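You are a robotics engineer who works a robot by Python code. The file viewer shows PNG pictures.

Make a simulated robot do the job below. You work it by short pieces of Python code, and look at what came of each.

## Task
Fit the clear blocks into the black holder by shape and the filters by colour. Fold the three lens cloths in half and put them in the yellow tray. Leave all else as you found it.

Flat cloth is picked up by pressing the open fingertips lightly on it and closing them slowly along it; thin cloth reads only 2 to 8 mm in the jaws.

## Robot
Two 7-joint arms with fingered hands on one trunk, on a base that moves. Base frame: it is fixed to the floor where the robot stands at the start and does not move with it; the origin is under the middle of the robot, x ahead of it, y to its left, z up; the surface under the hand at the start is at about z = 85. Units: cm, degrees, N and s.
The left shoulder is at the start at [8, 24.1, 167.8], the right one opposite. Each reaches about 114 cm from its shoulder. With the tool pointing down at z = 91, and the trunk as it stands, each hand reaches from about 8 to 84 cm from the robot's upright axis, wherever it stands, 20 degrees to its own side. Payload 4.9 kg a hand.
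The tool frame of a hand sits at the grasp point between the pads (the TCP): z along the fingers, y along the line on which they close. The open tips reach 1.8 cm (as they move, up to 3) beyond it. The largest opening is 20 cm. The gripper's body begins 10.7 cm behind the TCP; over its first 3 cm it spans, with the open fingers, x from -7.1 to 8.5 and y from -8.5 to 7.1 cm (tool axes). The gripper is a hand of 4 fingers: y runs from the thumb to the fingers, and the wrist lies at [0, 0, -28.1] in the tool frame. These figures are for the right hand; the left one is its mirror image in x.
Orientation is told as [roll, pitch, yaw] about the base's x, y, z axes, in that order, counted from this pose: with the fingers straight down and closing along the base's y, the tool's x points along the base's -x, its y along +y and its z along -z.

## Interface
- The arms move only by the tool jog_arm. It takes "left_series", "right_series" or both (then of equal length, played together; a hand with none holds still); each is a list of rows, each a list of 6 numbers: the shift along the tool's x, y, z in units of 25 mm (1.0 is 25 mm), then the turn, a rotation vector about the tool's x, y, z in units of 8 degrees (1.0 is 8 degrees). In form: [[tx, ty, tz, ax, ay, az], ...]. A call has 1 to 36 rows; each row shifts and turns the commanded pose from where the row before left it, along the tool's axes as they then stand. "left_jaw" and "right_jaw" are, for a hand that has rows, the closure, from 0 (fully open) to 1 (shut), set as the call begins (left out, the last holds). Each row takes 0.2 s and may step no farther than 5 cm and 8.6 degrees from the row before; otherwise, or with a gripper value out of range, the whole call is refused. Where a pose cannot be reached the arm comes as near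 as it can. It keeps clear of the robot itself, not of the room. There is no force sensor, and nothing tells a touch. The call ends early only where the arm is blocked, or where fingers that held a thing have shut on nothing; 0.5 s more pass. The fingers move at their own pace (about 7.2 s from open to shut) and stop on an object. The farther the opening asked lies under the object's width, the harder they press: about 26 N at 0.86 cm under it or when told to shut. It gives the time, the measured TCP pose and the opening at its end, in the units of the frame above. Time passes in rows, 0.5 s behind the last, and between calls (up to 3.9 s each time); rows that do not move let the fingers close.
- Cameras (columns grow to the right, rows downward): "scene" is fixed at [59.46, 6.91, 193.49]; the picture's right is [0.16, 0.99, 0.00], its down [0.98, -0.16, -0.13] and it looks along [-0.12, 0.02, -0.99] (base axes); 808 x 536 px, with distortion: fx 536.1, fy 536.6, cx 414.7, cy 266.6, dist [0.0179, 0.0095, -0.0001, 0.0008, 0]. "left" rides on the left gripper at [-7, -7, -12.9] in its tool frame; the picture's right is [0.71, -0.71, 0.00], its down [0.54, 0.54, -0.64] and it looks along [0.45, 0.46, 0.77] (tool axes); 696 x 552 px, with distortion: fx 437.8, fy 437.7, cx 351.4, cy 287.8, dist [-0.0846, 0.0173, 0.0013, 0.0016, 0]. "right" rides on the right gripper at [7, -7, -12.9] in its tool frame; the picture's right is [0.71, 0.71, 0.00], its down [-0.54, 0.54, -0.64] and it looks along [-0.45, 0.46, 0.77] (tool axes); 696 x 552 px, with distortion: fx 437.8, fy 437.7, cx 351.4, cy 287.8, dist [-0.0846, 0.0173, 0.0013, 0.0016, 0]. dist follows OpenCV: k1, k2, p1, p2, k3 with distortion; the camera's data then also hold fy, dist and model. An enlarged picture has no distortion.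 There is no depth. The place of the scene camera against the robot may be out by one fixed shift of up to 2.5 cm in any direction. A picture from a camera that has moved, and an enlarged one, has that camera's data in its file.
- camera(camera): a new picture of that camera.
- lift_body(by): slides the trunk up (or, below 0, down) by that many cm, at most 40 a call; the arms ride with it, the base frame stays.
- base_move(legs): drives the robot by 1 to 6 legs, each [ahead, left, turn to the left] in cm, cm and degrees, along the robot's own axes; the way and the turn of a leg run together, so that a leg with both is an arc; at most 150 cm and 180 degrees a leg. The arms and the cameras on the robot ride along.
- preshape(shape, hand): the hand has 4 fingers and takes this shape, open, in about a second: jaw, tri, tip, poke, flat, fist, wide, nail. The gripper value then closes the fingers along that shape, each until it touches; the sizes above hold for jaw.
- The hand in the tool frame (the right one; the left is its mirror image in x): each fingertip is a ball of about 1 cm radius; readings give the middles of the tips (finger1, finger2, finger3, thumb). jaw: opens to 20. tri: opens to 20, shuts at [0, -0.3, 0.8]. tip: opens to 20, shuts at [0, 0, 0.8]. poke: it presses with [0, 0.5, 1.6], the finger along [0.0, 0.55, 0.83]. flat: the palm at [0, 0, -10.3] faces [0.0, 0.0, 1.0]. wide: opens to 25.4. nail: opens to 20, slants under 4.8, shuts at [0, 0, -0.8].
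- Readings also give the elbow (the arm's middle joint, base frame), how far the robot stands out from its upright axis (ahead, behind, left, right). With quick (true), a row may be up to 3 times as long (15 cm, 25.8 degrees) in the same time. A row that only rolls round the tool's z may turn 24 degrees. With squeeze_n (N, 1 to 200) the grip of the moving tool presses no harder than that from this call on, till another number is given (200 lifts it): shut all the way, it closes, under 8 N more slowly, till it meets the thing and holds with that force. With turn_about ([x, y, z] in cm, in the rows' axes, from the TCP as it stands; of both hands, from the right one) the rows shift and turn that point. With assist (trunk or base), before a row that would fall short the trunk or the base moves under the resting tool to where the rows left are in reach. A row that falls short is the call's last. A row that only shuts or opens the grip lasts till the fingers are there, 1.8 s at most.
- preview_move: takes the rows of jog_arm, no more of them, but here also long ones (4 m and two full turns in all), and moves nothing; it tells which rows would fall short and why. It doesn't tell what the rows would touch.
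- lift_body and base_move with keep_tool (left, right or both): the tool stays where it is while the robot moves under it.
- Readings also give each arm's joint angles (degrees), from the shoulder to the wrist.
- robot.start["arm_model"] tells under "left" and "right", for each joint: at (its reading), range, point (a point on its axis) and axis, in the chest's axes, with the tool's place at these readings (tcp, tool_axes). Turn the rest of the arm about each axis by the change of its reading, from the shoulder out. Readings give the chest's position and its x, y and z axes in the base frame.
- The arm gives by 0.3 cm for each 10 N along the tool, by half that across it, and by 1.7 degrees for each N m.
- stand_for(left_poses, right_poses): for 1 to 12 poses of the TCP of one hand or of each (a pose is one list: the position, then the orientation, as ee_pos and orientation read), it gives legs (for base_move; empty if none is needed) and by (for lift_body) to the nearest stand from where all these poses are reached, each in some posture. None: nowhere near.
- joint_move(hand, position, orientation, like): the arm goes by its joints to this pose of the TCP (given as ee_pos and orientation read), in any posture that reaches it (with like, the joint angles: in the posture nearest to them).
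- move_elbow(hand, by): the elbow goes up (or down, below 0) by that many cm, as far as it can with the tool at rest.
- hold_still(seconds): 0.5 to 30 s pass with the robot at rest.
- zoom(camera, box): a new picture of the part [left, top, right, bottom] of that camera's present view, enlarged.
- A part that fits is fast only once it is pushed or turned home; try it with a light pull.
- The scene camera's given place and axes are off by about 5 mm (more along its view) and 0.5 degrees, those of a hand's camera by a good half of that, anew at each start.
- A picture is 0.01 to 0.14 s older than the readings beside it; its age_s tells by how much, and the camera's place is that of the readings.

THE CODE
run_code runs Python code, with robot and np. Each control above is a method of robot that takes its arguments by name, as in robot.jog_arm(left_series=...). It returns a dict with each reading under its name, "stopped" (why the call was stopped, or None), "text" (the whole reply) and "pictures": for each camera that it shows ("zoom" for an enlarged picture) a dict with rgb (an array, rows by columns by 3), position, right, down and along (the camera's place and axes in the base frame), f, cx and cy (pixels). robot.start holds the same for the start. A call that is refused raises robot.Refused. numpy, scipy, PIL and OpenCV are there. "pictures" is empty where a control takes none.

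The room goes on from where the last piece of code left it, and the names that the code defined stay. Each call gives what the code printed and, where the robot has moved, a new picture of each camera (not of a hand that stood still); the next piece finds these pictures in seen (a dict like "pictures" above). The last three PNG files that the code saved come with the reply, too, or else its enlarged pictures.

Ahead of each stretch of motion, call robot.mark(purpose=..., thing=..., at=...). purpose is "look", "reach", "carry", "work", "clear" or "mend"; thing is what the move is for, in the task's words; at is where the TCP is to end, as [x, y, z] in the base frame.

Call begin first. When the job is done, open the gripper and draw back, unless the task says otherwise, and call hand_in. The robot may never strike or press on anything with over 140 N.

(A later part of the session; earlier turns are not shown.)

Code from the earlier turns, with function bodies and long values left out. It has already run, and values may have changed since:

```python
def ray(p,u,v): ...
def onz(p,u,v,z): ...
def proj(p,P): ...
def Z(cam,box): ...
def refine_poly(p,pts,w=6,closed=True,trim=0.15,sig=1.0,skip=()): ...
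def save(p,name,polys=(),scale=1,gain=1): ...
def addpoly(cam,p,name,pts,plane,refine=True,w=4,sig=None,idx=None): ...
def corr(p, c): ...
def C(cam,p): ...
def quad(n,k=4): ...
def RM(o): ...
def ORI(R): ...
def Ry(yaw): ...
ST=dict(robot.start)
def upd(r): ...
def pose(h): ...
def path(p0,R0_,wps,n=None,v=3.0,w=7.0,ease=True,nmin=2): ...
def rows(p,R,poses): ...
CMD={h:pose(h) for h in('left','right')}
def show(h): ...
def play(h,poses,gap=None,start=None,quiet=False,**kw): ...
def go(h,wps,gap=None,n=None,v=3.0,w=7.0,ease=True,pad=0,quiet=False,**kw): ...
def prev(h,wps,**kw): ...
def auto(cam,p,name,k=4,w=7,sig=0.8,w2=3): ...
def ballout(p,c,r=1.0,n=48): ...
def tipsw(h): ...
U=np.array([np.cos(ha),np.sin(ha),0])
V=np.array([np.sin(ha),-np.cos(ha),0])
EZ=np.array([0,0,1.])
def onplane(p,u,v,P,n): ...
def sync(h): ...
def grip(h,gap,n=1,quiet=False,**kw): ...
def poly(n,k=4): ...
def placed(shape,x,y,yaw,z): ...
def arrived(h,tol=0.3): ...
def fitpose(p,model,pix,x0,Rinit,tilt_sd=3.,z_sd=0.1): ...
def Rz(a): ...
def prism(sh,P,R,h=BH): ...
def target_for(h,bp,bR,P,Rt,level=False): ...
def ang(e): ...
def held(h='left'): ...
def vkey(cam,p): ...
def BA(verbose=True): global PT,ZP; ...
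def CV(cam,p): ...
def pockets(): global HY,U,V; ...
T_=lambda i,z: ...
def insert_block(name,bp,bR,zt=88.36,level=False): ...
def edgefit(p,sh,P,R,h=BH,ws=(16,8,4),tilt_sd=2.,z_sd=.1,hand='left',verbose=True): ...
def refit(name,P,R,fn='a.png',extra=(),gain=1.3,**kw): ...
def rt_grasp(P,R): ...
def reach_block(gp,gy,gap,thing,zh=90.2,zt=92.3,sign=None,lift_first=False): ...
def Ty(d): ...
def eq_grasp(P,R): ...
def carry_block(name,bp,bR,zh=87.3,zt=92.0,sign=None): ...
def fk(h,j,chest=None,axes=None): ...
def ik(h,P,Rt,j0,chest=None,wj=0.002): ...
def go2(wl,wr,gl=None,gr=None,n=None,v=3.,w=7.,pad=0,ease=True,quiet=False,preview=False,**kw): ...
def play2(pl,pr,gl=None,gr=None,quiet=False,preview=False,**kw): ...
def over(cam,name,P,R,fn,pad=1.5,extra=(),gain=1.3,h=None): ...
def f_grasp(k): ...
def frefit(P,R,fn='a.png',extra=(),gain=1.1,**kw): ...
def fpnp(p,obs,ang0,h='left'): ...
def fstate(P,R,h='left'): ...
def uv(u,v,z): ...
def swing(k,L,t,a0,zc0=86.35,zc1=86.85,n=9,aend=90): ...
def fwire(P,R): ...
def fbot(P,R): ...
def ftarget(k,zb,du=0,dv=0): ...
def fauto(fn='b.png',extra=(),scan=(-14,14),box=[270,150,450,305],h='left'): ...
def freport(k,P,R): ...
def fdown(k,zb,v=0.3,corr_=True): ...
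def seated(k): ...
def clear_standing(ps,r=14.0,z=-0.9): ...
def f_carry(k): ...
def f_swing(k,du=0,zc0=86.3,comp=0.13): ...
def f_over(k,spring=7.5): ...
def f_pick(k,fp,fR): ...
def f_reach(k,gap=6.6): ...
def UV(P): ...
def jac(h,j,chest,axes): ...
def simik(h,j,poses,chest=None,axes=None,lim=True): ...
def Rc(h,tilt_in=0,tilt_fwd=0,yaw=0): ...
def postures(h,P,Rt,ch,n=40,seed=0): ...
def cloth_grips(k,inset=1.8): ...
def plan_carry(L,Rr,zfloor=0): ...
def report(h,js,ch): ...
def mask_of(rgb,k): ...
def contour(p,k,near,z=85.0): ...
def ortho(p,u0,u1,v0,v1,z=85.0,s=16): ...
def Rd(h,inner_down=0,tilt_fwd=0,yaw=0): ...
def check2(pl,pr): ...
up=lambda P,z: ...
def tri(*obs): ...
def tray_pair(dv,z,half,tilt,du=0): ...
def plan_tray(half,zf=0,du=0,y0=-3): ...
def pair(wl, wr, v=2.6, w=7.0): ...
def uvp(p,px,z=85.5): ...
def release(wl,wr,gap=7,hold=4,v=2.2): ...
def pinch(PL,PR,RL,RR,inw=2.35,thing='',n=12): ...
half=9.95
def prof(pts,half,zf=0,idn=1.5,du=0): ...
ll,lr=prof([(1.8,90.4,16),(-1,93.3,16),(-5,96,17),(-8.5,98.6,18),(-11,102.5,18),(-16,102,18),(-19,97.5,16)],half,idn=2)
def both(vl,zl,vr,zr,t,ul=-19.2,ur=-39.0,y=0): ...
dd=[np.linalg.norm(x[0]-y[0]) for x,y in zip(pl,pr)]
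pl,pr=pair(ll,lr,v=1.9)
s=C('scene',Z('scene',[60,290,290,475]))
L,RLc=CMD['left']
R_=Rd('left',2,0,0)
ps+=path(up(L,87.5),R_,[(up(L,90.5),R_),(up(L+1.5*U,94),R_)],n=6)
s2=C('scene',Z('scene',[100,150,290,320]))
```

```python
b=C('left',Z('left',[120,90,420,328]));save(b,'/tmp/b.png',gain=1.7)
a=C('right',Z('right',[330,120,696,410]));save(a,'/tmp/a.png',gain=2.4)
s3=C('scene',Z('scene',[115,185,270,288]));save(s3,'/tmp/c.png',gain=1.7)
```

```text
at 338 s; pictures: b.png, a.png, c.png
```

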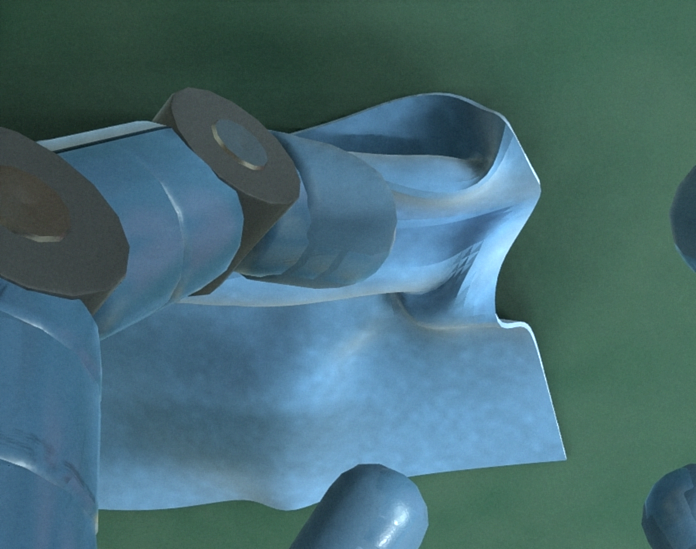

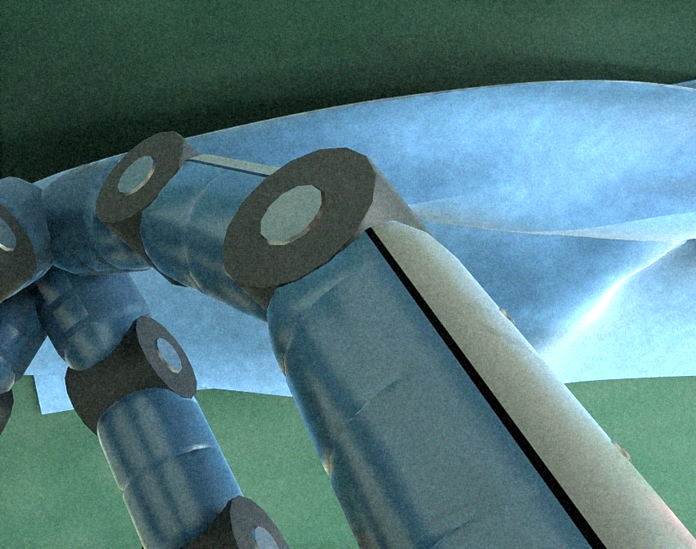

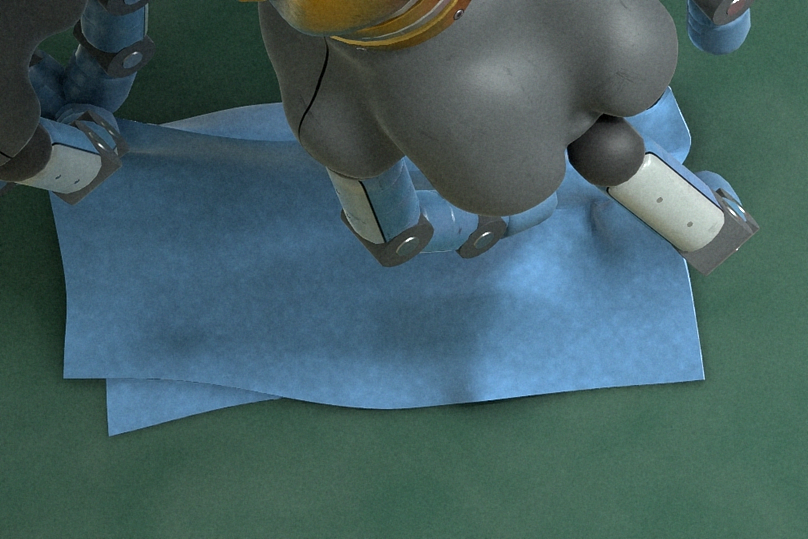

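```python
for nm,px,z in(('top R',(64,378),85.3),('top L',(704,380),85.1),('low R',(109,436),85.1),('low R in',(107,380),85.1),('top mid',(385,409),85.3),('R side',(50,193),87),('L side',(685,258),85.3)):
    print(nm,uvp(s3,px,z))
for nm,px,z in(('top L',(566,459),85.1),('L step',(527,324),85.3),('L notch',(497,315),85.5),('pleat',(400,294),86),('pleat2',(200,304),86.5),('bump',(285,510),85.1)):
    print(nm,uvp(b,px,z))
```

```text
top R [-41.03  44.61]
top L [-16.34  43.85]
low R [-39.17  46.78]
low R in [-39.46  44.6 ]
top mid [-28.51  45.41]
R side [-41.37  37.68]
L side [-17.36  39.11]
top L [-16.27  43.77]
L step [-17.41  38.86]
L notch [-18.2   38.44]
pleat [-20.6   37.46]
pleat2 [-25.44  37.34]
bump [-24.97  45.56]
at 338 s; pictures: none, as the robot has not moved
```

```python
def offs(h): return pose(h)[0]-CMD[h][0]
o=offs('left');print(UV(o))
PL=uv(-16.7,41.0,86.86)-o;RL=Rd('left',2,0,0)
robot.mark(purpose='mend',thing='blue lens cloth',at=[float(x) for x in PL])
r=go('left',[(PL+3*EZ-.7*V,RL),(PL,RL)],gap=5.5,v=1.5)
save(Z('left',[170,110,530,395]),'/tmp/b.png',gain=1.7)
```

```text
[ 0.31 -0.21  0.12]
left t 340.7 pos [37.2, -24.15, 87.04] ori [-1.4, 1.4, -145.7] gap 5.43 | cmd [ 37.31 -24.41  86.74] [  -1.41    1.41 -145.78] 
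  j [-39.9, 16.1, -25.6, 81.6, 5.8, -97.6, 9.4] elbow [19.1, 12.6, 114.9] tips [[-3.58, -0.02, 0.66], [0.07, 3.68, 0.72], [3.68, 0.03, 0.81], [0.01, -3.72, 0.85]] stopped None
at 341 s; pictures: scene, left, b.png
```

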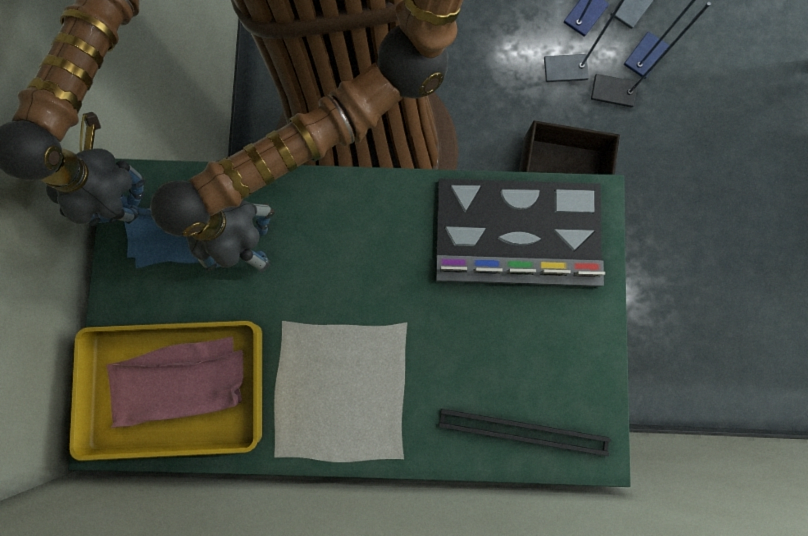

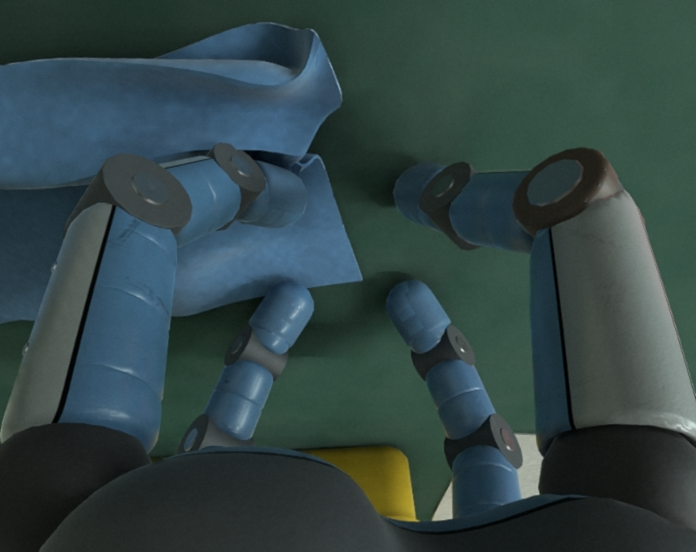

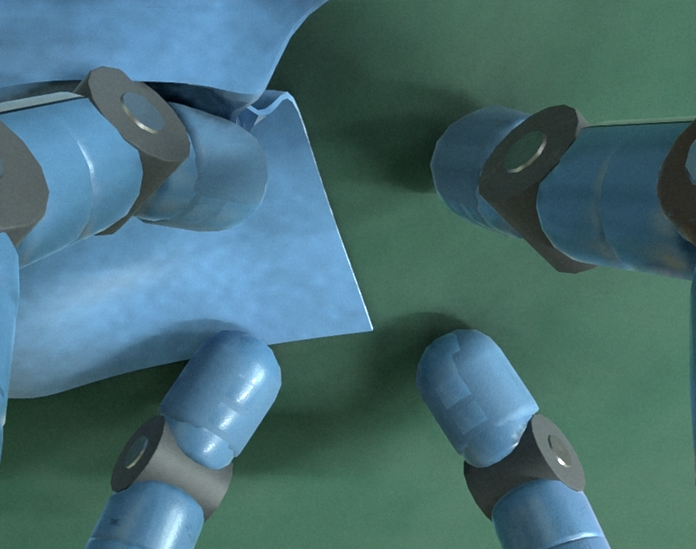

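```python
robot.mark(purpose='mend',thing='blue lens cloth',at=[float(x) for x in PL-1.6*U])
n=10;k=np.r_[np.arange(1,n+1)/n,1,1,1]
r=play('left',[(PL-1.6*U*t,RL) for t in k],gap=0,squeeze_n=18)
save(Z('left',[170,90,530,375]),'/tmp/b.png',gain=1.7)
s3=C('scene',Z('scene',[115,185,290,301]));save(s3,'/tmp/c.png',gain=1.7)
```

```text
left t 343.4 pos [36.88, -25.58, 87.04] ori [-1.6, 1.7, -145.7] gap 0.37 | cmd [ 37.01 -25.98  86.74] [  -1.41    1.41 -145.78] 
  j [-41.4, 17.8, -26.0, 79.4, 6.3, -97.2, 11.1] elbow [19.7, 11.4, 115.4] tips [[-1.19, 0.11, 0.36], [-0.13, 1.23, 0.09], [0.94, 0.43, 0.89], [0.01, -0.22, 0.72]] stopped None
at 343 s; pictures: scene, left, b.png, c.png
```

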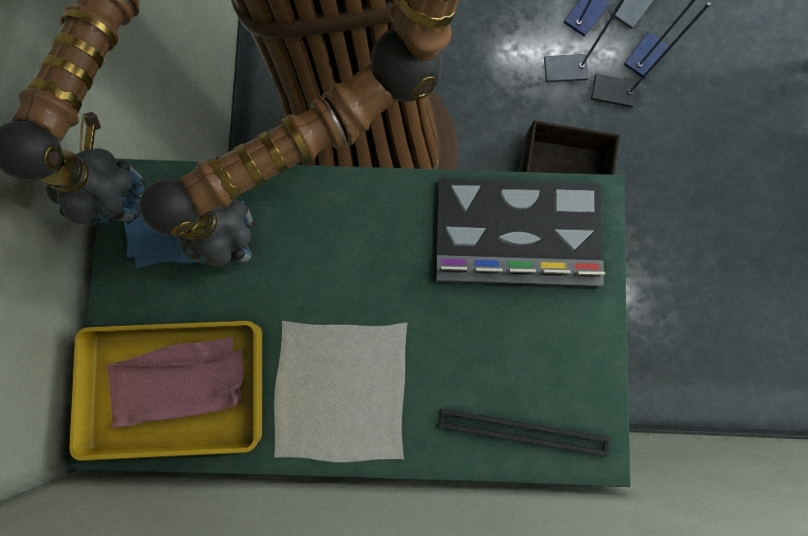

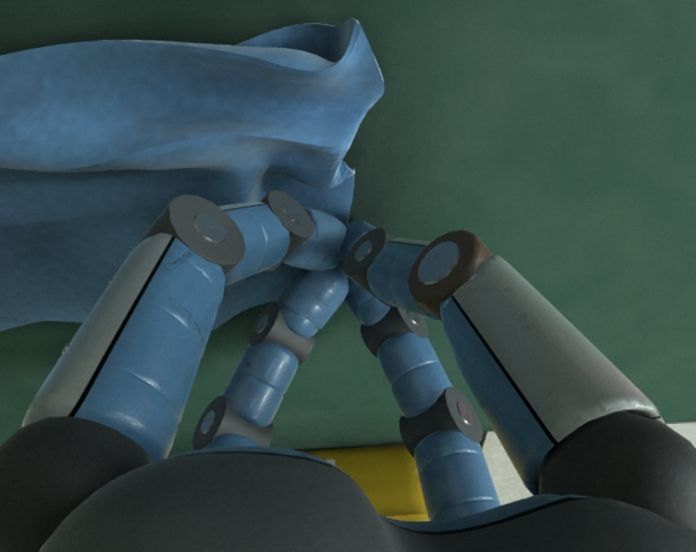

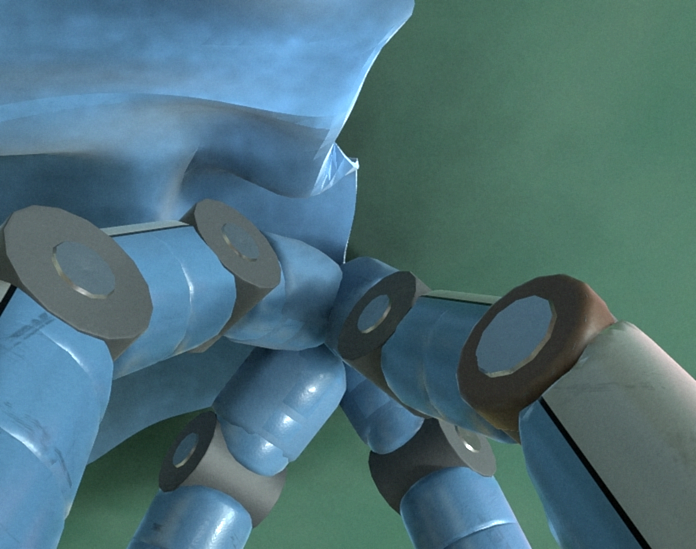

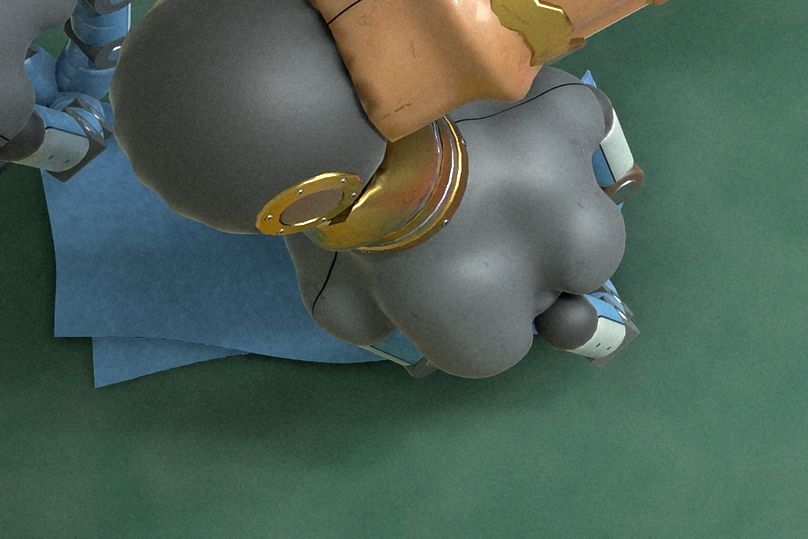

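```python
L,_=CMD['left'];Rr,RRc=CMD['right']
wl=[(L+2.5*EZ+.3*V,RL),(uv(-17.0,48.0,90.0),Rd('left',2,0,-10))]
wr=[(Rr-.3*EZ,RRc),(uv(-32.5,33.5,88.5),Rd('right',2,0,-15))]
pl,pr=pair(wl,wr,v=1.4);dd=[np.linalg.norm(x[0]-y[0]) for x,y in zip(pl,pr)];print(len(pl),np.round(dd,1));check2(pl,pr)
robot.mark(purpose='mend',thing='blue lens cloth',at=[float(x) for x in wl[-1][0]])
r=play2(pl,pr)
s2=C('scene',Z('scene',[100,150,290,320]));save(s2,'/tmp/a.png',gain=1.5)
```

```text
9 [21.5 21.3 21.3 21.1 20.9 20.8 20.8 21.1 21.3]
left j3 -26..-26 j4min 75 j6min -100 j7 -4..11 elbowU 14..14 elbow r min 23 zmin 116 wristU min -20
right j3 18..30 j4min 126 j6min -98 j7 -57..-37 elbowU -28..-26 elbow r min 27 zmin 116 wristU min -38
left t 344.8 pos [38.7, -25.61, 89.93] ori [-1.5, 1.4, -147.6] gap 0.0 | cmd [ 38.7  -25.61  89.93] [  -1.5    1.4 -147.6] 
  j [-40.1, 19.1, -25.6, 81.7, 7.0, -100.5, 7.9] elbow [20.7, 11.1, 115.7] tips [[-1.37, 0.0, 1.03], [0.03, 1.74, 0.85], [1.12, 0.23, 1.23], [-0.01, -0.86, 1.01]] stopped stopped in row 5 (left hand): the held thing left the tool; the commanded pose is now the measured one
right t 344.8 pos [27.49, -43.43, 90.45] ori [-0.4, -2.4, -58.8] gap 0.0 | cmd [ 27.49 -43.43  90.45] [ -0.4  -2.4 -58.8] 
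  j [-0.4, -30.3, 27.3, 126.5, 11.7, -97.0, -52.9] elbow [-11.3, -26.1, 116.3] tips [[1.23, -0.11, 0.59], [0.08, 0.58, 0.77], [-1.17, 0.3, 0.87], [0.02, -0.82, 0.81]] stopped stopped in row 5 (left hand): the held thing left the tool; the commanded pose is now the measured one
at 345 s; pictures: scene, right, left, a.png
```

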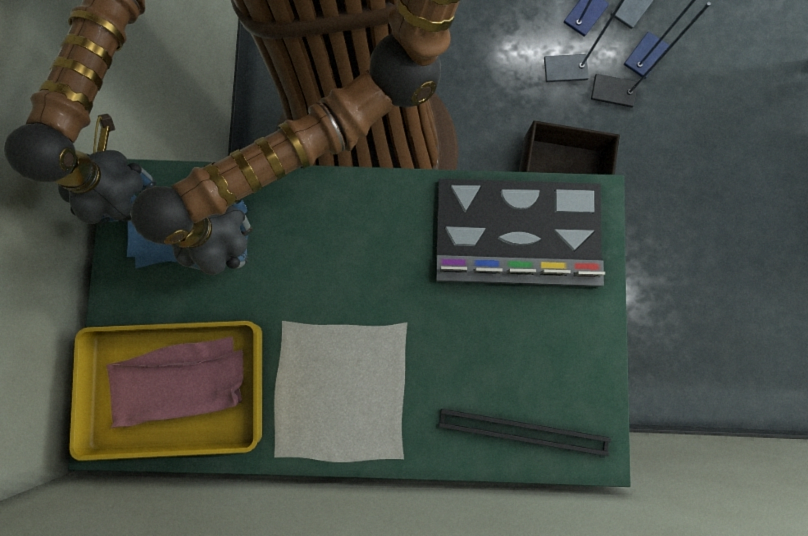

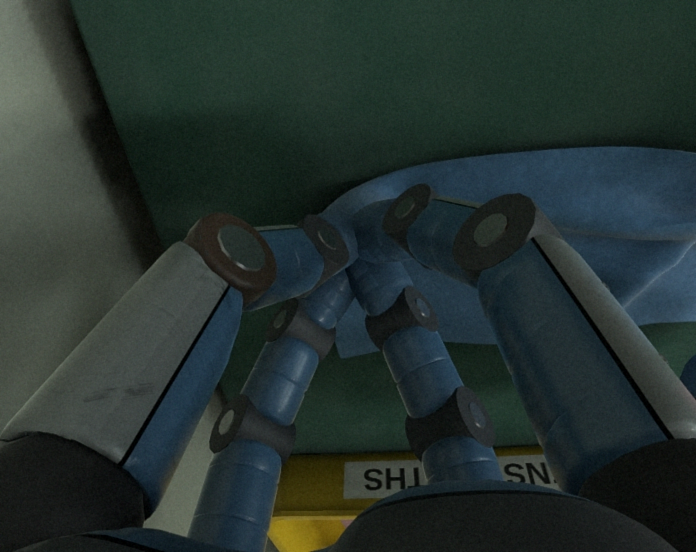

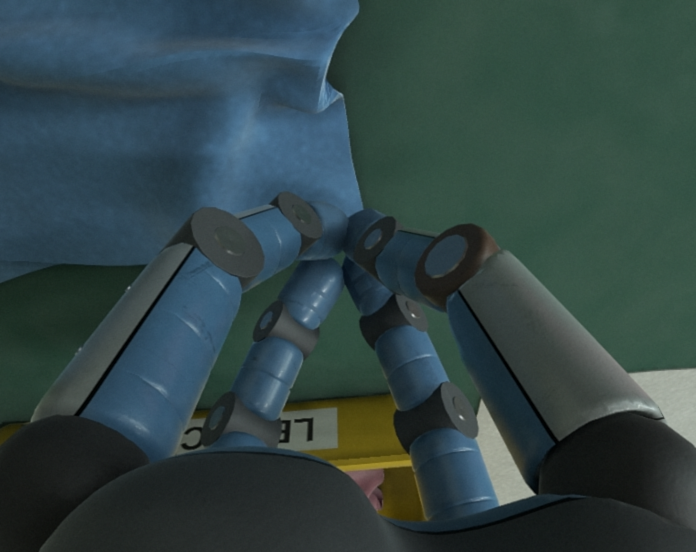

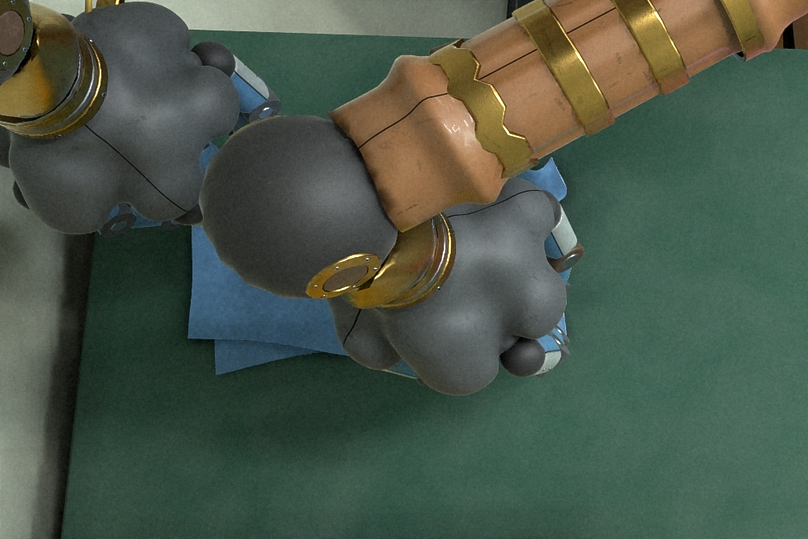

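```python
b=C('left',seen['left']);print([uvp(b,px,85.1).tolist() for px in((343,95),(360,210),(130,265),(50,266))])
P1=uv(-19.2,41.4,86.9)
robot.mark(purpose='mend',thing='blue lens cloth',at=[float(x) for x in uv(-17.8,48.3,86.9)])
go('left',[(P1,RL)],gap=2,v=1.0)
Rr,RRc=CMD['right']
pl,pr=pair([(uv(-17.8,48.3,86.9),Rd('left',1,0,-8))],[(uv(-33,33.5,88.5),Rd('right',2,0,-15))],v=1.0);print(np.round([np.linalg.norm(x[0]-y[0]) for x,y in zip(pl,pr)],1))
r=play2(pl,pr)
s2=C('scene',Z('scene',[100,150,290,320]));save(s2,'/tmp/a.png',gain=1.5)
```

```text
[[-17.88, 37.65], [-17.3, 42.96], [-29.27, 45.46], [-33.59, 45.24]]
left t 346.4 pos [37.07, -26.68, 87.01] ori [-1.3, 1.5, -145.7] gap 1.94 | cmd [ 37.09 -26.59  86.9 ] [  -1.41    1.41 -145.78] 
  j [-42.2, 19.1, -25.9, 77.6, 7.0, -96.3, 11.6] elbow [20.2, 10.7, 115.8] tips [[-1.91, -0.04, 0.83], [0.05, 1.87, 0.77], [1.99, -0.03, 0.77], [-0.08, -2.0, 0.82]] stopped None
[19.7 19.7 19.7 19.8 20.  20.2 20.5 20.9 21.1 21.3]
left t 349.1 pos [44.08, -26.51, 86.99] ori [-0.9, 0.9, -153.7] gap 2.02 | cmd [ 44.13 -26.51  86.9 ] [  -0.71    0.71 -153.77] 
  j [-38.3, 24.0, -25.6, 70.7, 9.2, -93.2, -1.5] elbow [23.8, 9.4, 117.4] tips [[-1.75, 0.07, 0.65], [0.0, 1.95, 0.83], [1.99, -0.03, 0.77], [0.04, -1.95, 0.75]] stopped None
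right t 349.1 pos [26.76, -38.72, 88.54] ori [-1.5, -1.6, -70.4] gap 0.0 | cmd [ 26.75 -38.68  88.5 ] [ -1.41  -1.41 -70.74] 
  j [3.0, -31.9, 18.3, 126.3, 7.4, -95.7, -37.4] elbow [-12.3, -24.3, 116.8] tips [[1.23, -0.11, 0.59], [0.08, 0.58, 0.77], [-1.17, 0.3, 0.87], [0.02, -0.82, 0.81]] stopped None
at 349 s; pictures: scene, right, left, a.png
```

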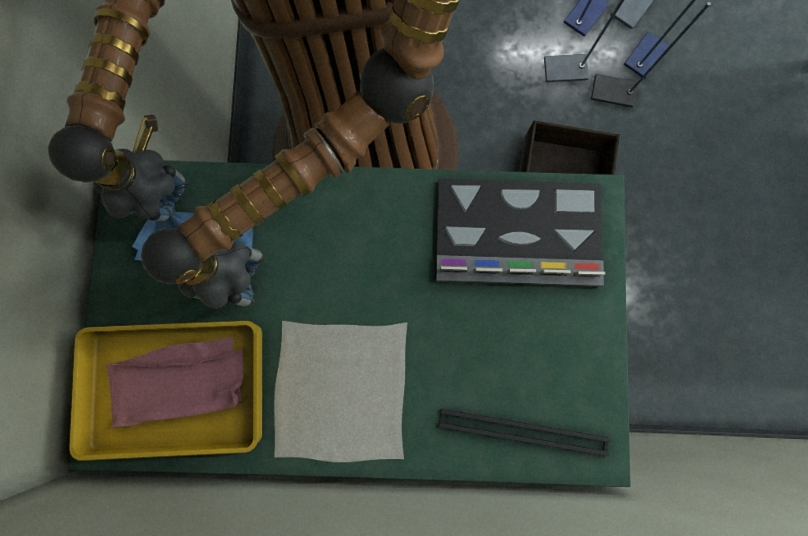

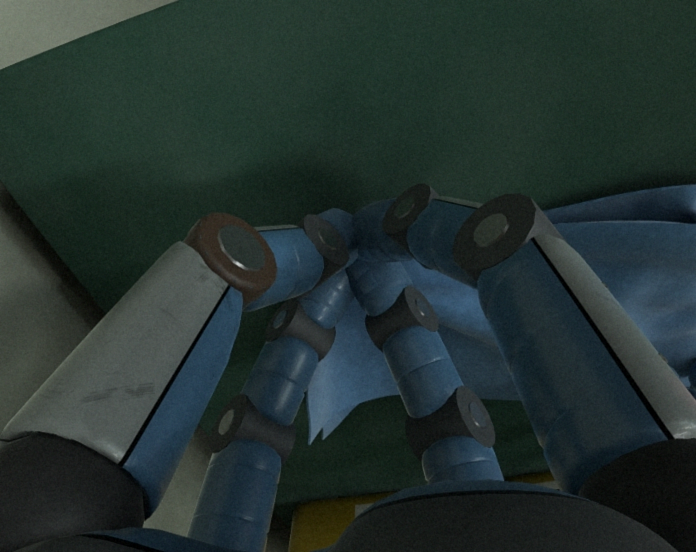

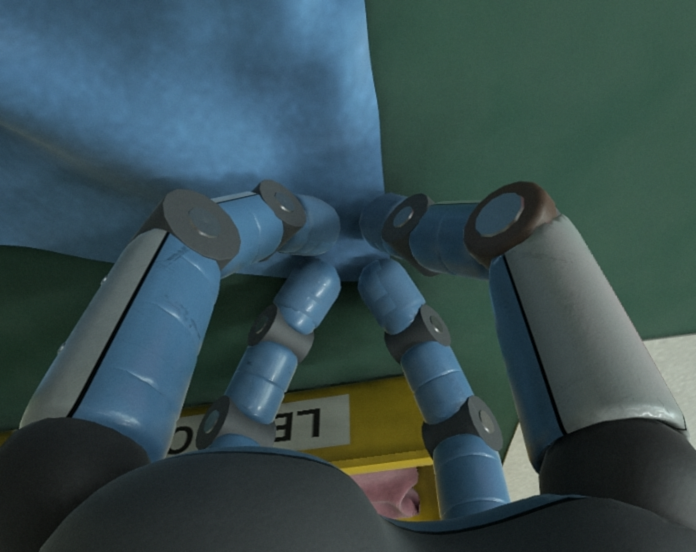

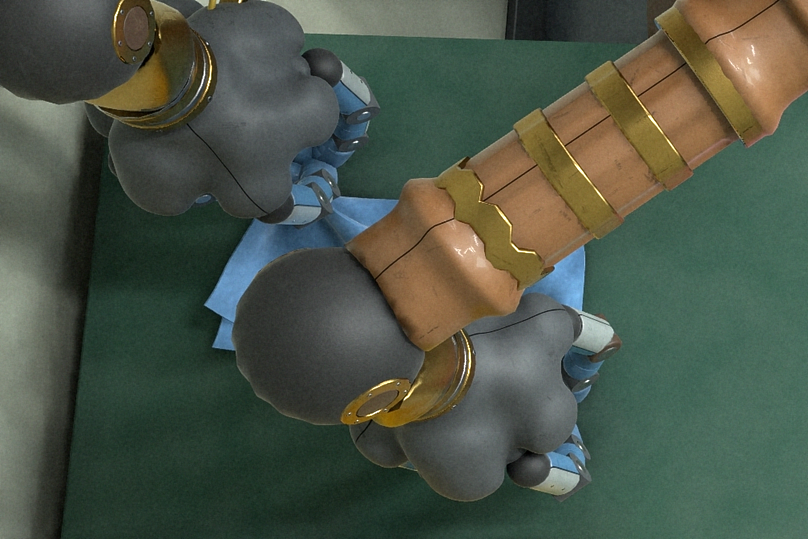

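```python
ch0=np.array(ST['chest position'],float)
keys=[('left',(-27,70,88),10,4),('left',(-27,70,88),18,4),('left',(-18.5,73,88.5),8,4),('left',(-18,78,107),20,4),('left',(-16,46,87),0,-15),('left',(-16,40,110),15,0),('left',(16,69.6,87),0,0),('left',(16,69.6,104),15,0),
      ('right',(-33,33.5,88.5),0,-15),('right',(-35,38,100),14,-5),('right',(-38,55,104),18,4),('right',(-38,79,98),22,4),('right',(-9,69.6,87),0,0),('right',(-9,69.6,104),15,0)]
for dz in(0,-6,-10):
    ch=ch0+dz*EZ;print('dz',dz)
    for h,p_,t,y in keys:
        j,e_=ik(h,uv(*p_),Rd(h,2,t,y),np.array(ST[h+'_joint angles']),ch)
        print('  ',h,p_,t,'err %.2f'%e_,np.round(j).astype(int).tolist(),np.round(UV(fk(h,j,ch)[2][3])))
```

```text
dz 0
   left (-27, 70, 88) 10 err 4.29 [-49, 57, -22, 11, 10, -58, 6] [ -1.  33. 136.]
   left (-27, 70, 88) 18 err 2.81 [-51, 56, -20, 11, 1, -54, 12] [ -2.  32. 135.]
   left (-18.5, 73, 88.5) 8 err 2.60 [-43, 58, -21, 11, 12, -60, -2] [  3.  36. 136.]
   left (-18, 78, 107) 20 err 0.00 [-36, 54, -24, 44, 4, -83, 2] [  7.  37. 133.]
   left (-16, 46, 87) 0 err 0.00 [-36, 21, -27, 76, 8, -95, -8] [ 15.  19. 116.]
   left (-16, 40, 110) 15 err 0.00 [-105, 22, 48, 112, -31, -114, -14] [  6.   5. 116.]
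   left (16, 69.6, 87) 0 err 0.00 [-9, 31, -19, 58, 8, -88, -31] [ 24.  30. 121.]
   left (16, 69.6, 104) 15 err 0.00 [-8, 23, -16, 92, 1, -101, -31] [ 25.  24. 117.]
   right (-33, 33.5, 88.5) 0 err 0.00 [3, -31, 18, 126, 7, -96, -37] [-26.  -7. 116.]
   right (-35, 38, 100) 14 err 0.00 [2, -33, 25, 140, 12, -96, -47] [-27.  -8. 117.]
   right (-38, 55, 104) 18 err 0.00 [6, -5, 27, 127, 9, -105, -67] [-24.  12. 112.]
   right (-38, 79, 98) 22 err 0.00 [15, 19, 15, 89, 2, -86, -67] [-25.  30. 116.]
   right (-9, 69.6, 87) 0 err 0.00 [-8, 18, 7, 77, -4, -95, -33] [-17.  29. 116.]
   right (-9, 69.6, 104) 15 err 0.00 [-9, 13, 5, 106, -7, -106, -32] [-18.  26. 114.]
dz -6
   left (-27, 70, 88) 10 err 2.23 [-49, 61, -21, 11, 10, -64, 5] [ -2.  34. 133.]
   left (-27, 70, 88) 18 err 0.65 [-51, 60, -25, 11, 6, -60, 11] [ -3.  33. 132.]
   left (-18.5, 73, 88.5) 8 err 0.58 [-43, 61, -21, 11, 12, -67, -2] [  2.  37. 133.]
   left (-18, 78, 107) 20 err 0.00 [-35, 55, -23, 51, 4, -90, 1] [  7.  37. 128.]
   left (-16, 46, 87) 0 err 0.00 [-36, 21, -27, 83, 8, -103, -8] [ 15.  20. 110.]
   left (-16, 40, 110) 15 err 0.00 [-9, 55, -84, 115, 45, -114, 55] [ 22.  40. 126.]
   left (16, 69.6, 87) 0 err 0.00 [-8, 31, -18, 67, 8, -97, -31] [ 25.  29. 115.]
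   left (16, 69.6, 104) 15 err 0.00 [-8, 27, -17, 97, 3, -108, -31] [ 25.  27. 113.]
   right (-33, 33.5, 88.5) 0 err 0.00 [3, -30, 20, 133, 8, -105, -38] [-26.  -7. 110.]
   right (-35, 38, 100) 14 err 0.70 [0, -28, 29, 146, 14, -106, -48] [-28.  -5. 110.]
   right (-38, 55, 104) 18 err 0.00 [-62, -26, 83, 132, 28, -107, -40] [-42.  10. 110.]
   right (-38, 79, 98) 22 err 0.00 [15, 21, 14, 95, 1, -94, -67] [-25.  31. 110.]
   right (-9, 69.6, 87) 0 err 0.00 [-8, 19, 6, 84, -4, -103, -33] [-17.  29. 110.]
   right (-9, 69.6, 104) 15 err 0.00 [-9, 17, 5, 110, -8, -113, -34] [-17.  28. 109.]
dz -10
   left (-27, 70, 88) 10 err 1.05 [-49, 64, -21, 11, 11, -68, 5] [ -2.  35. 131.]
   left (-27, 70, 88) 18 err 0.00 [-48, 56, -25, 26, 5, -72, 11] [  0.  33. 125.]
   left (-18.5, 73, 88.5) 8 err 0.00 [-40, 57, -21, 26, 11, -78, -1] [  4.  37. 126.]
   left (-18, 78, 107) 20 err 0.00 [-35, 56, -23, 54, 4, -94, 0] [  7.  38. 125.]
   left (-16, 46, 87) 0 err 0.00 [-35, 22, -27, 88, 9, -108, -8] [ 15.  21. 107.]
   left (-16, 40, 110) 15 err 0.00 [-10, 62, -83, 116, 52, -114, 60] [ 22.  43. 126.]
   left (16, 69.6, 87) 0 err 0.00 [-8, 31, -18, 72, 8, -102, -30] [ 25.  30. 111.]
   left (16, 69.6, 104) 15 err 0.00 [-7, 29, -18, 99, 4, -113, -30] [ 25.  28. 110.]
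   right (-33, 33.5, 88.5) 0 err 0.00 [3, -29, 21, 138, 9, -111, -38] [-26.  -6. 106.]
   right (-35, 38, 100) 14 err 3.08 [-16, -26, 45, 146, 21, -114, -42] [-33.  -2. 105.]
   right (-38, 55, 104) 18 err 0.00 [-70, -37, 87, 135, 37, -106, -29] [-49.  12. 111.]
   right (-38, 79, 98) 22 err 0.00 [16, 23, 13, 98, 1, -99, -66] [-25.  33. 107.]
   right (-9, 69.6, 87) 0 err 0.00 [-8, 20, 6, 89, -4, -109, -33] [-17.  30. 106.]
   right (-9, 69.6, 104) 15 err 0.00 [-42, 26, 46, 113, -25, -114, -51] [ -6.  28. 108.]
at 349 s; pictures: none, as the robot has not moved
```

```python
L,RLc=CMD['left']
robot.mark(purpose='reach',thing='blue lens cloth',at=[float(x) for x in uv(-15.5,39,93)])
r=go('left',[(L+2.2*EZ,RLc),(uv(-16,44,92.5),Rd('left',2,0,-4)),(uv(-15.5,39,93),Rd('left',2,0,0))],gap=7,v=1.6)
s2=C('scene',Z('scene',[100,150,290,320]));save(s2,'/tmp/a.png',gain=1.5)
```

```text
left t 352.4 pos [35.44, -22.49, 92.98] ori [-1.3, 1.4, -146.0] gap 7.06 | cmd [ 35.42 -22.51  93.  ] [  -1.41    1.41 -145.78] 
  j [-38.7, 13.6, -26.2, 93.1, 5.0, -106.7, 9.5] elbow [17.9, 13.9, 114.2] tips [[-4.52, -0.05, 0.86], [0.06, 4.37, 0.84], [4.51, 0.08, 0.79], [-0.06, -4.51, 0.82]] stopped None
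at 352 s; pictures: scene, left, a.png
```

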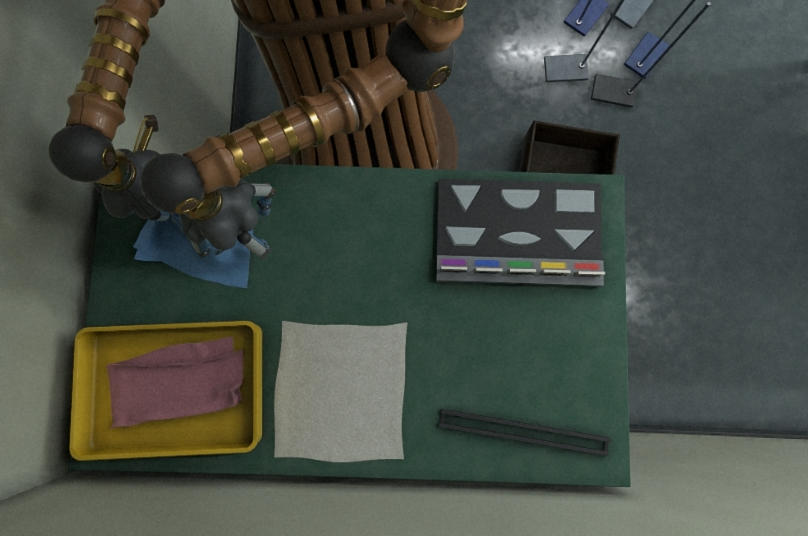

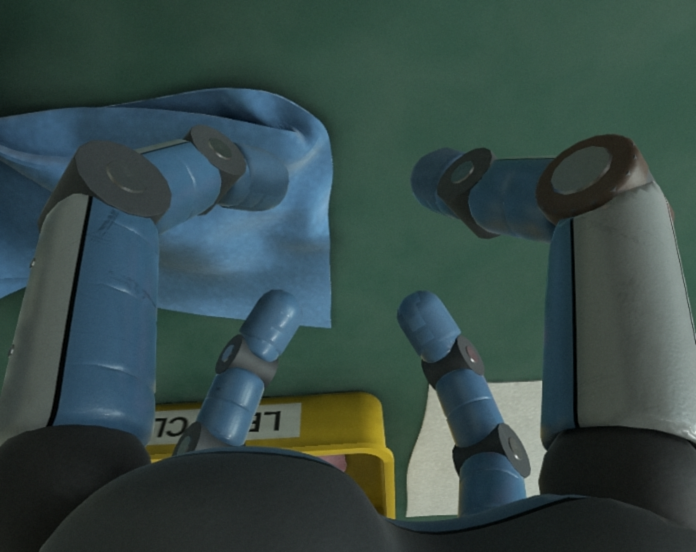

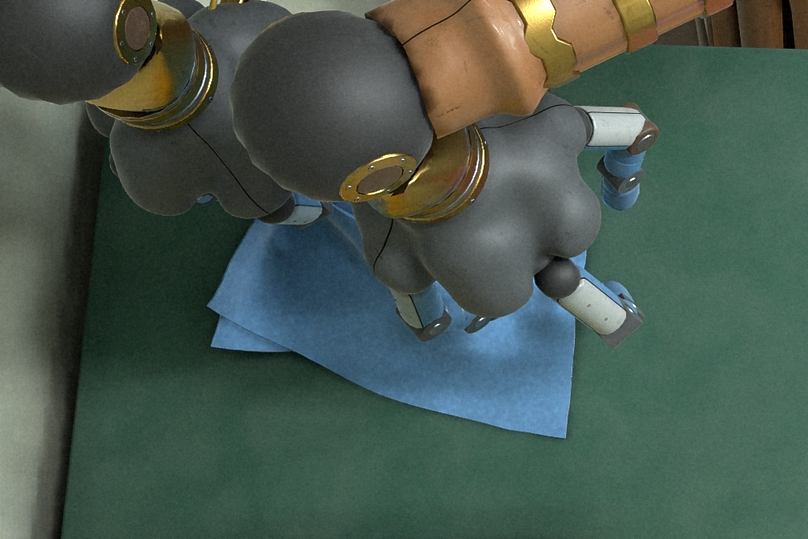

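```python
b=C('left',Z('left',[40,60,400,345]));save(b,'/tmp/b.png',gain=1.7)
bl=C('left',seen['left']);save(ortho(bl,-40,-10,28,54,85.3,24),'/tmp/c.png',gain=1.7)
a=C('right',robot.camera(camera='right')['pictures']['right']);save(a,'/tmp/a.png',gain=2.2)
print([uvp(bl,px,85.3).tolist() for px in((331,327),(329,230),(333,170),(329,135),(300,105),(260,90),(200,90),(100,106))])
print([uvp(s2,px,85.2).tolist() for px in((566,437),(575,330),(586,255),(207,305),(211,346))])
```

```text
[[-16.56, 49.74], [-16.42, 42.04], [-16.09, 38.41], [-16.23, 36.57], [-17.54, 35.09], [-19.32, 34.36], [-22.07, 34.26], [-26.97, 34.76]]
[[-16.58, 50.03], [-16.51, 43.15], [-16.15, 38.25], [-40.19, 42.3], [-39.67, 44.94]]
at 352 s; pictures: b.png, c.png, a.png
```

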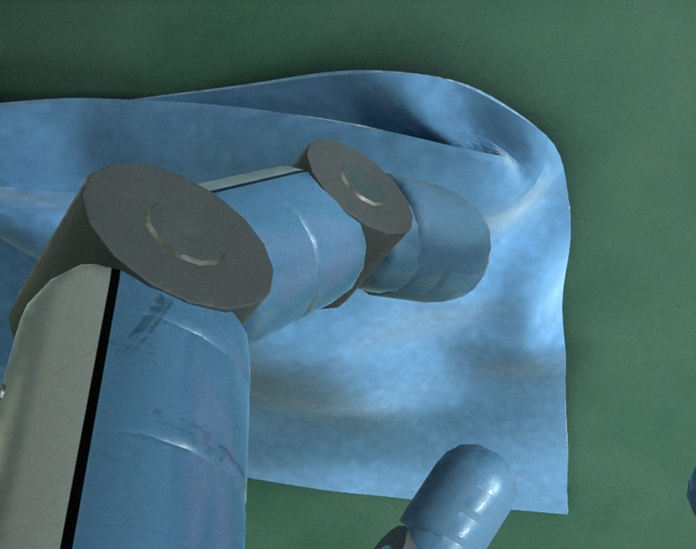

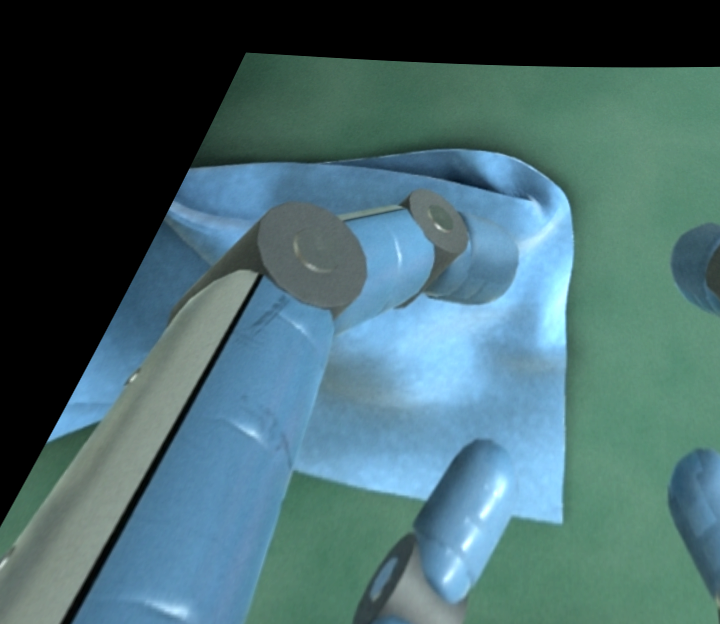

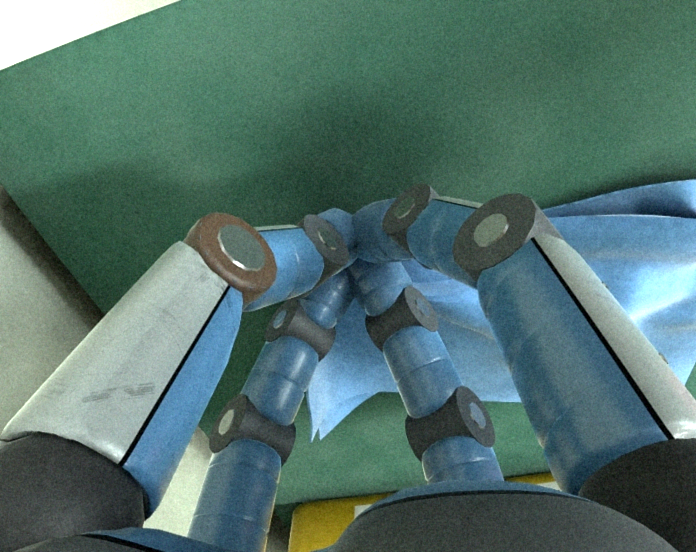

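```python
def pinch1(h,P,R,inw,thing,purpose='work',gap=7,n=12,via=None):
    o=offs(h);P=P-o;s_=U*(1 if h=='right' else -1) if np.isscalar(inw) else None
    d=inw*s_ if s_ is not None else inw
    robot.mark(purpose='reach' if purpose=='work' else purpose,thing=thing,at=[float(x) for x in P])
    go(h,(via or [])+[(P+2.2*EZ,R),(P,R)],gap=gap,v=1.6)
    robot.mark(purpose=purpose,thing=thing,at=[float(x) for x in P+d])
    k=np.r_[np.arange(1,n+1)/n,1,1,1]
    return play(h,[(P+d*t,R) for t in k],gap=0,squeeze_n=18)
r=pinch1('left',uv(-16.8,45.0,86.86),Rd('left',2,0,-3),2.1,'blue lens cloth','mend')
save(Z('left',[170,90,530,375]),'/tmp/b.png',gain=1.7)
```

```text
left t 354.5 pos [41.14, -24.9, 87.05] ori [-1.4, 1.4, -148.8] gap 7.08 | cmd [ 41.05 -24.93  86.88] [  -1.41    1.41 -148.78] 
  j [-38.4, 20.0, -25.6, 76.4, 7.2, -95.9, 4.3] elbow [21.6, 11.1, 116.0] tips [[-4.49, -0.12, 0.82], [0.06, 4.37, 0.84], [4.51, 0.08, 0.79], [-0.06, -4.51, 0.82]] stopped None
left t 358.0 pos [40.68, -27.01, 87.27] ori [-1.3, 1.3, -148.8] gap 0.0 | cmd [ 40.66 -26.99  86.88] [  -1.41    1.41 -148.78] 
  j [-40.5, 22.2, -25.8, 73.6, 8.3, -95.1, 6.2] elbow [22.3, 9.6, 116.8] tips [[-1.14, 0.16, 0.87], [-0.08, 0.94, 0.65], [0.97, 0.18, 1.2], [-0.02, -0.59, 1.03]] stopped None
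at 358 s; pictures: scene, left, b.png
```

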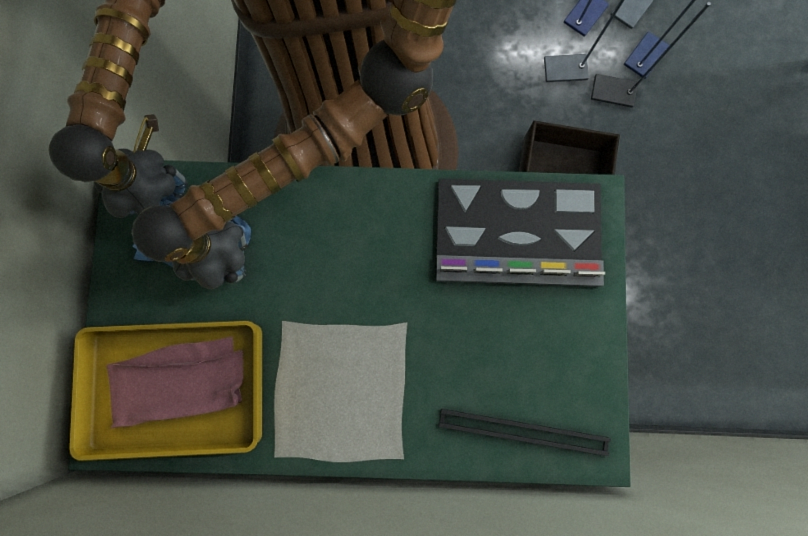

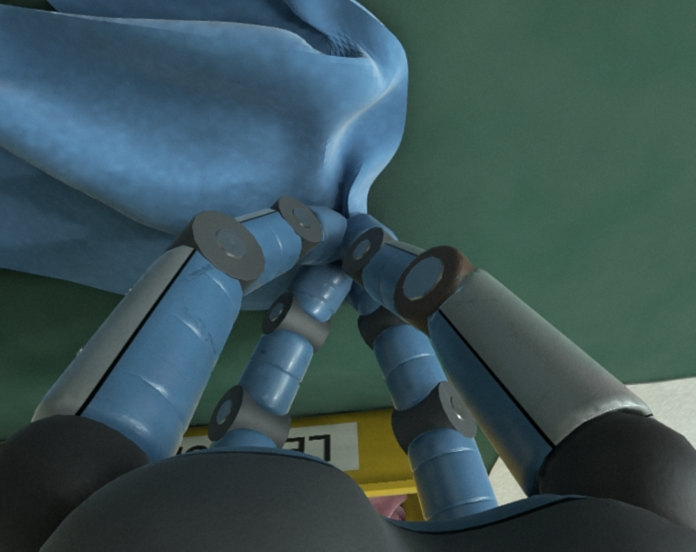

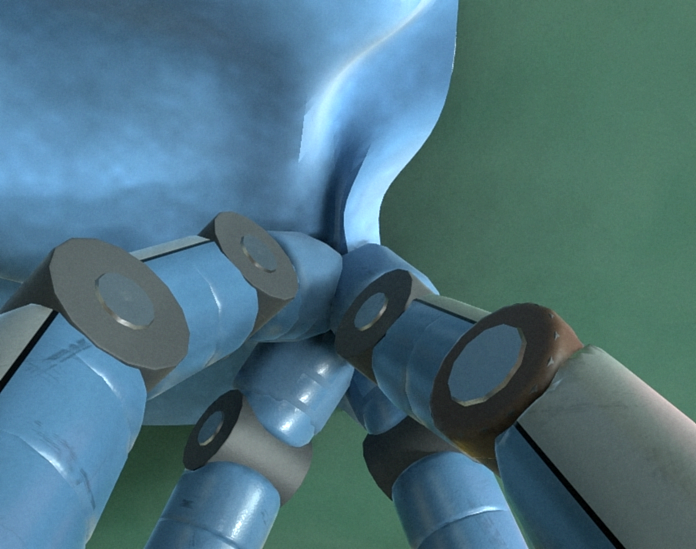

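```python
L,RLc=CMD['left'];Rr,RRc=CMD['right']
wl=[(up(L,93.5),Rd('left',2,5,-3))];wr=[(uv(-34.3,35.5,91),Rd('right',2,4,-10))]
pl,pr=pair(wl,wr,v=1.3);print(np.round([np.linalg.norm(x[0]-y[0]) for x,y in zip(pl,pr)],1))
robot.mark(purpose='mend',thing='blue lens cloth',at=[float(x) for x in wl[-1][0]])
r=play2(pl,pr)
s2=C('scene',Z('scene',[100,150,290,320]));save(s2,'/tmp/a.png',gain=1.5)
```

```text
[18.2 18.1 18.1 18.1 18.1 18.2 18.2 18.2]
left t 360.3 pos [40.68, -26.93, 93.46] ori [2.1, 4.8, -148.6] gap 0.0 | cmd [ 40.66 -26.99  93.5 ] [   2.13    4.95 -148.58] 
  j [-39.7, 20.3, -26.9, 85.0, 4.1, -101.6, 7.3] elbow [21.4, 10.6, 116.1] tips [[-1.18, 0.14, 0.92], [-0.08, 0.94, 0.65], [1.14, 0.19, 1.14], [0.01, -0.54, 0.92]] stopped None
right t 360.3 pos [28.45, -40.32, 91.0] ori [1.3, -4.4, -65.7] gap 0.0 | cmd [ 28.47 -40.33  91.  ] [  1.42  -4.24 -65.88] 
  j [1.7, -31.9, 21.0, 129.2, 8.6, -94.8, -42.5] elbow [-12.4, -25.0, 116.8] tips [[1.23, -0.11, 0.59], [0.08, 0.58, 0.77], [-1.17, 0.3, 0.87], [0.02, -0.82, 0.81]] stopped None
at 360 s; pictures: scene, right, left, a.png
```

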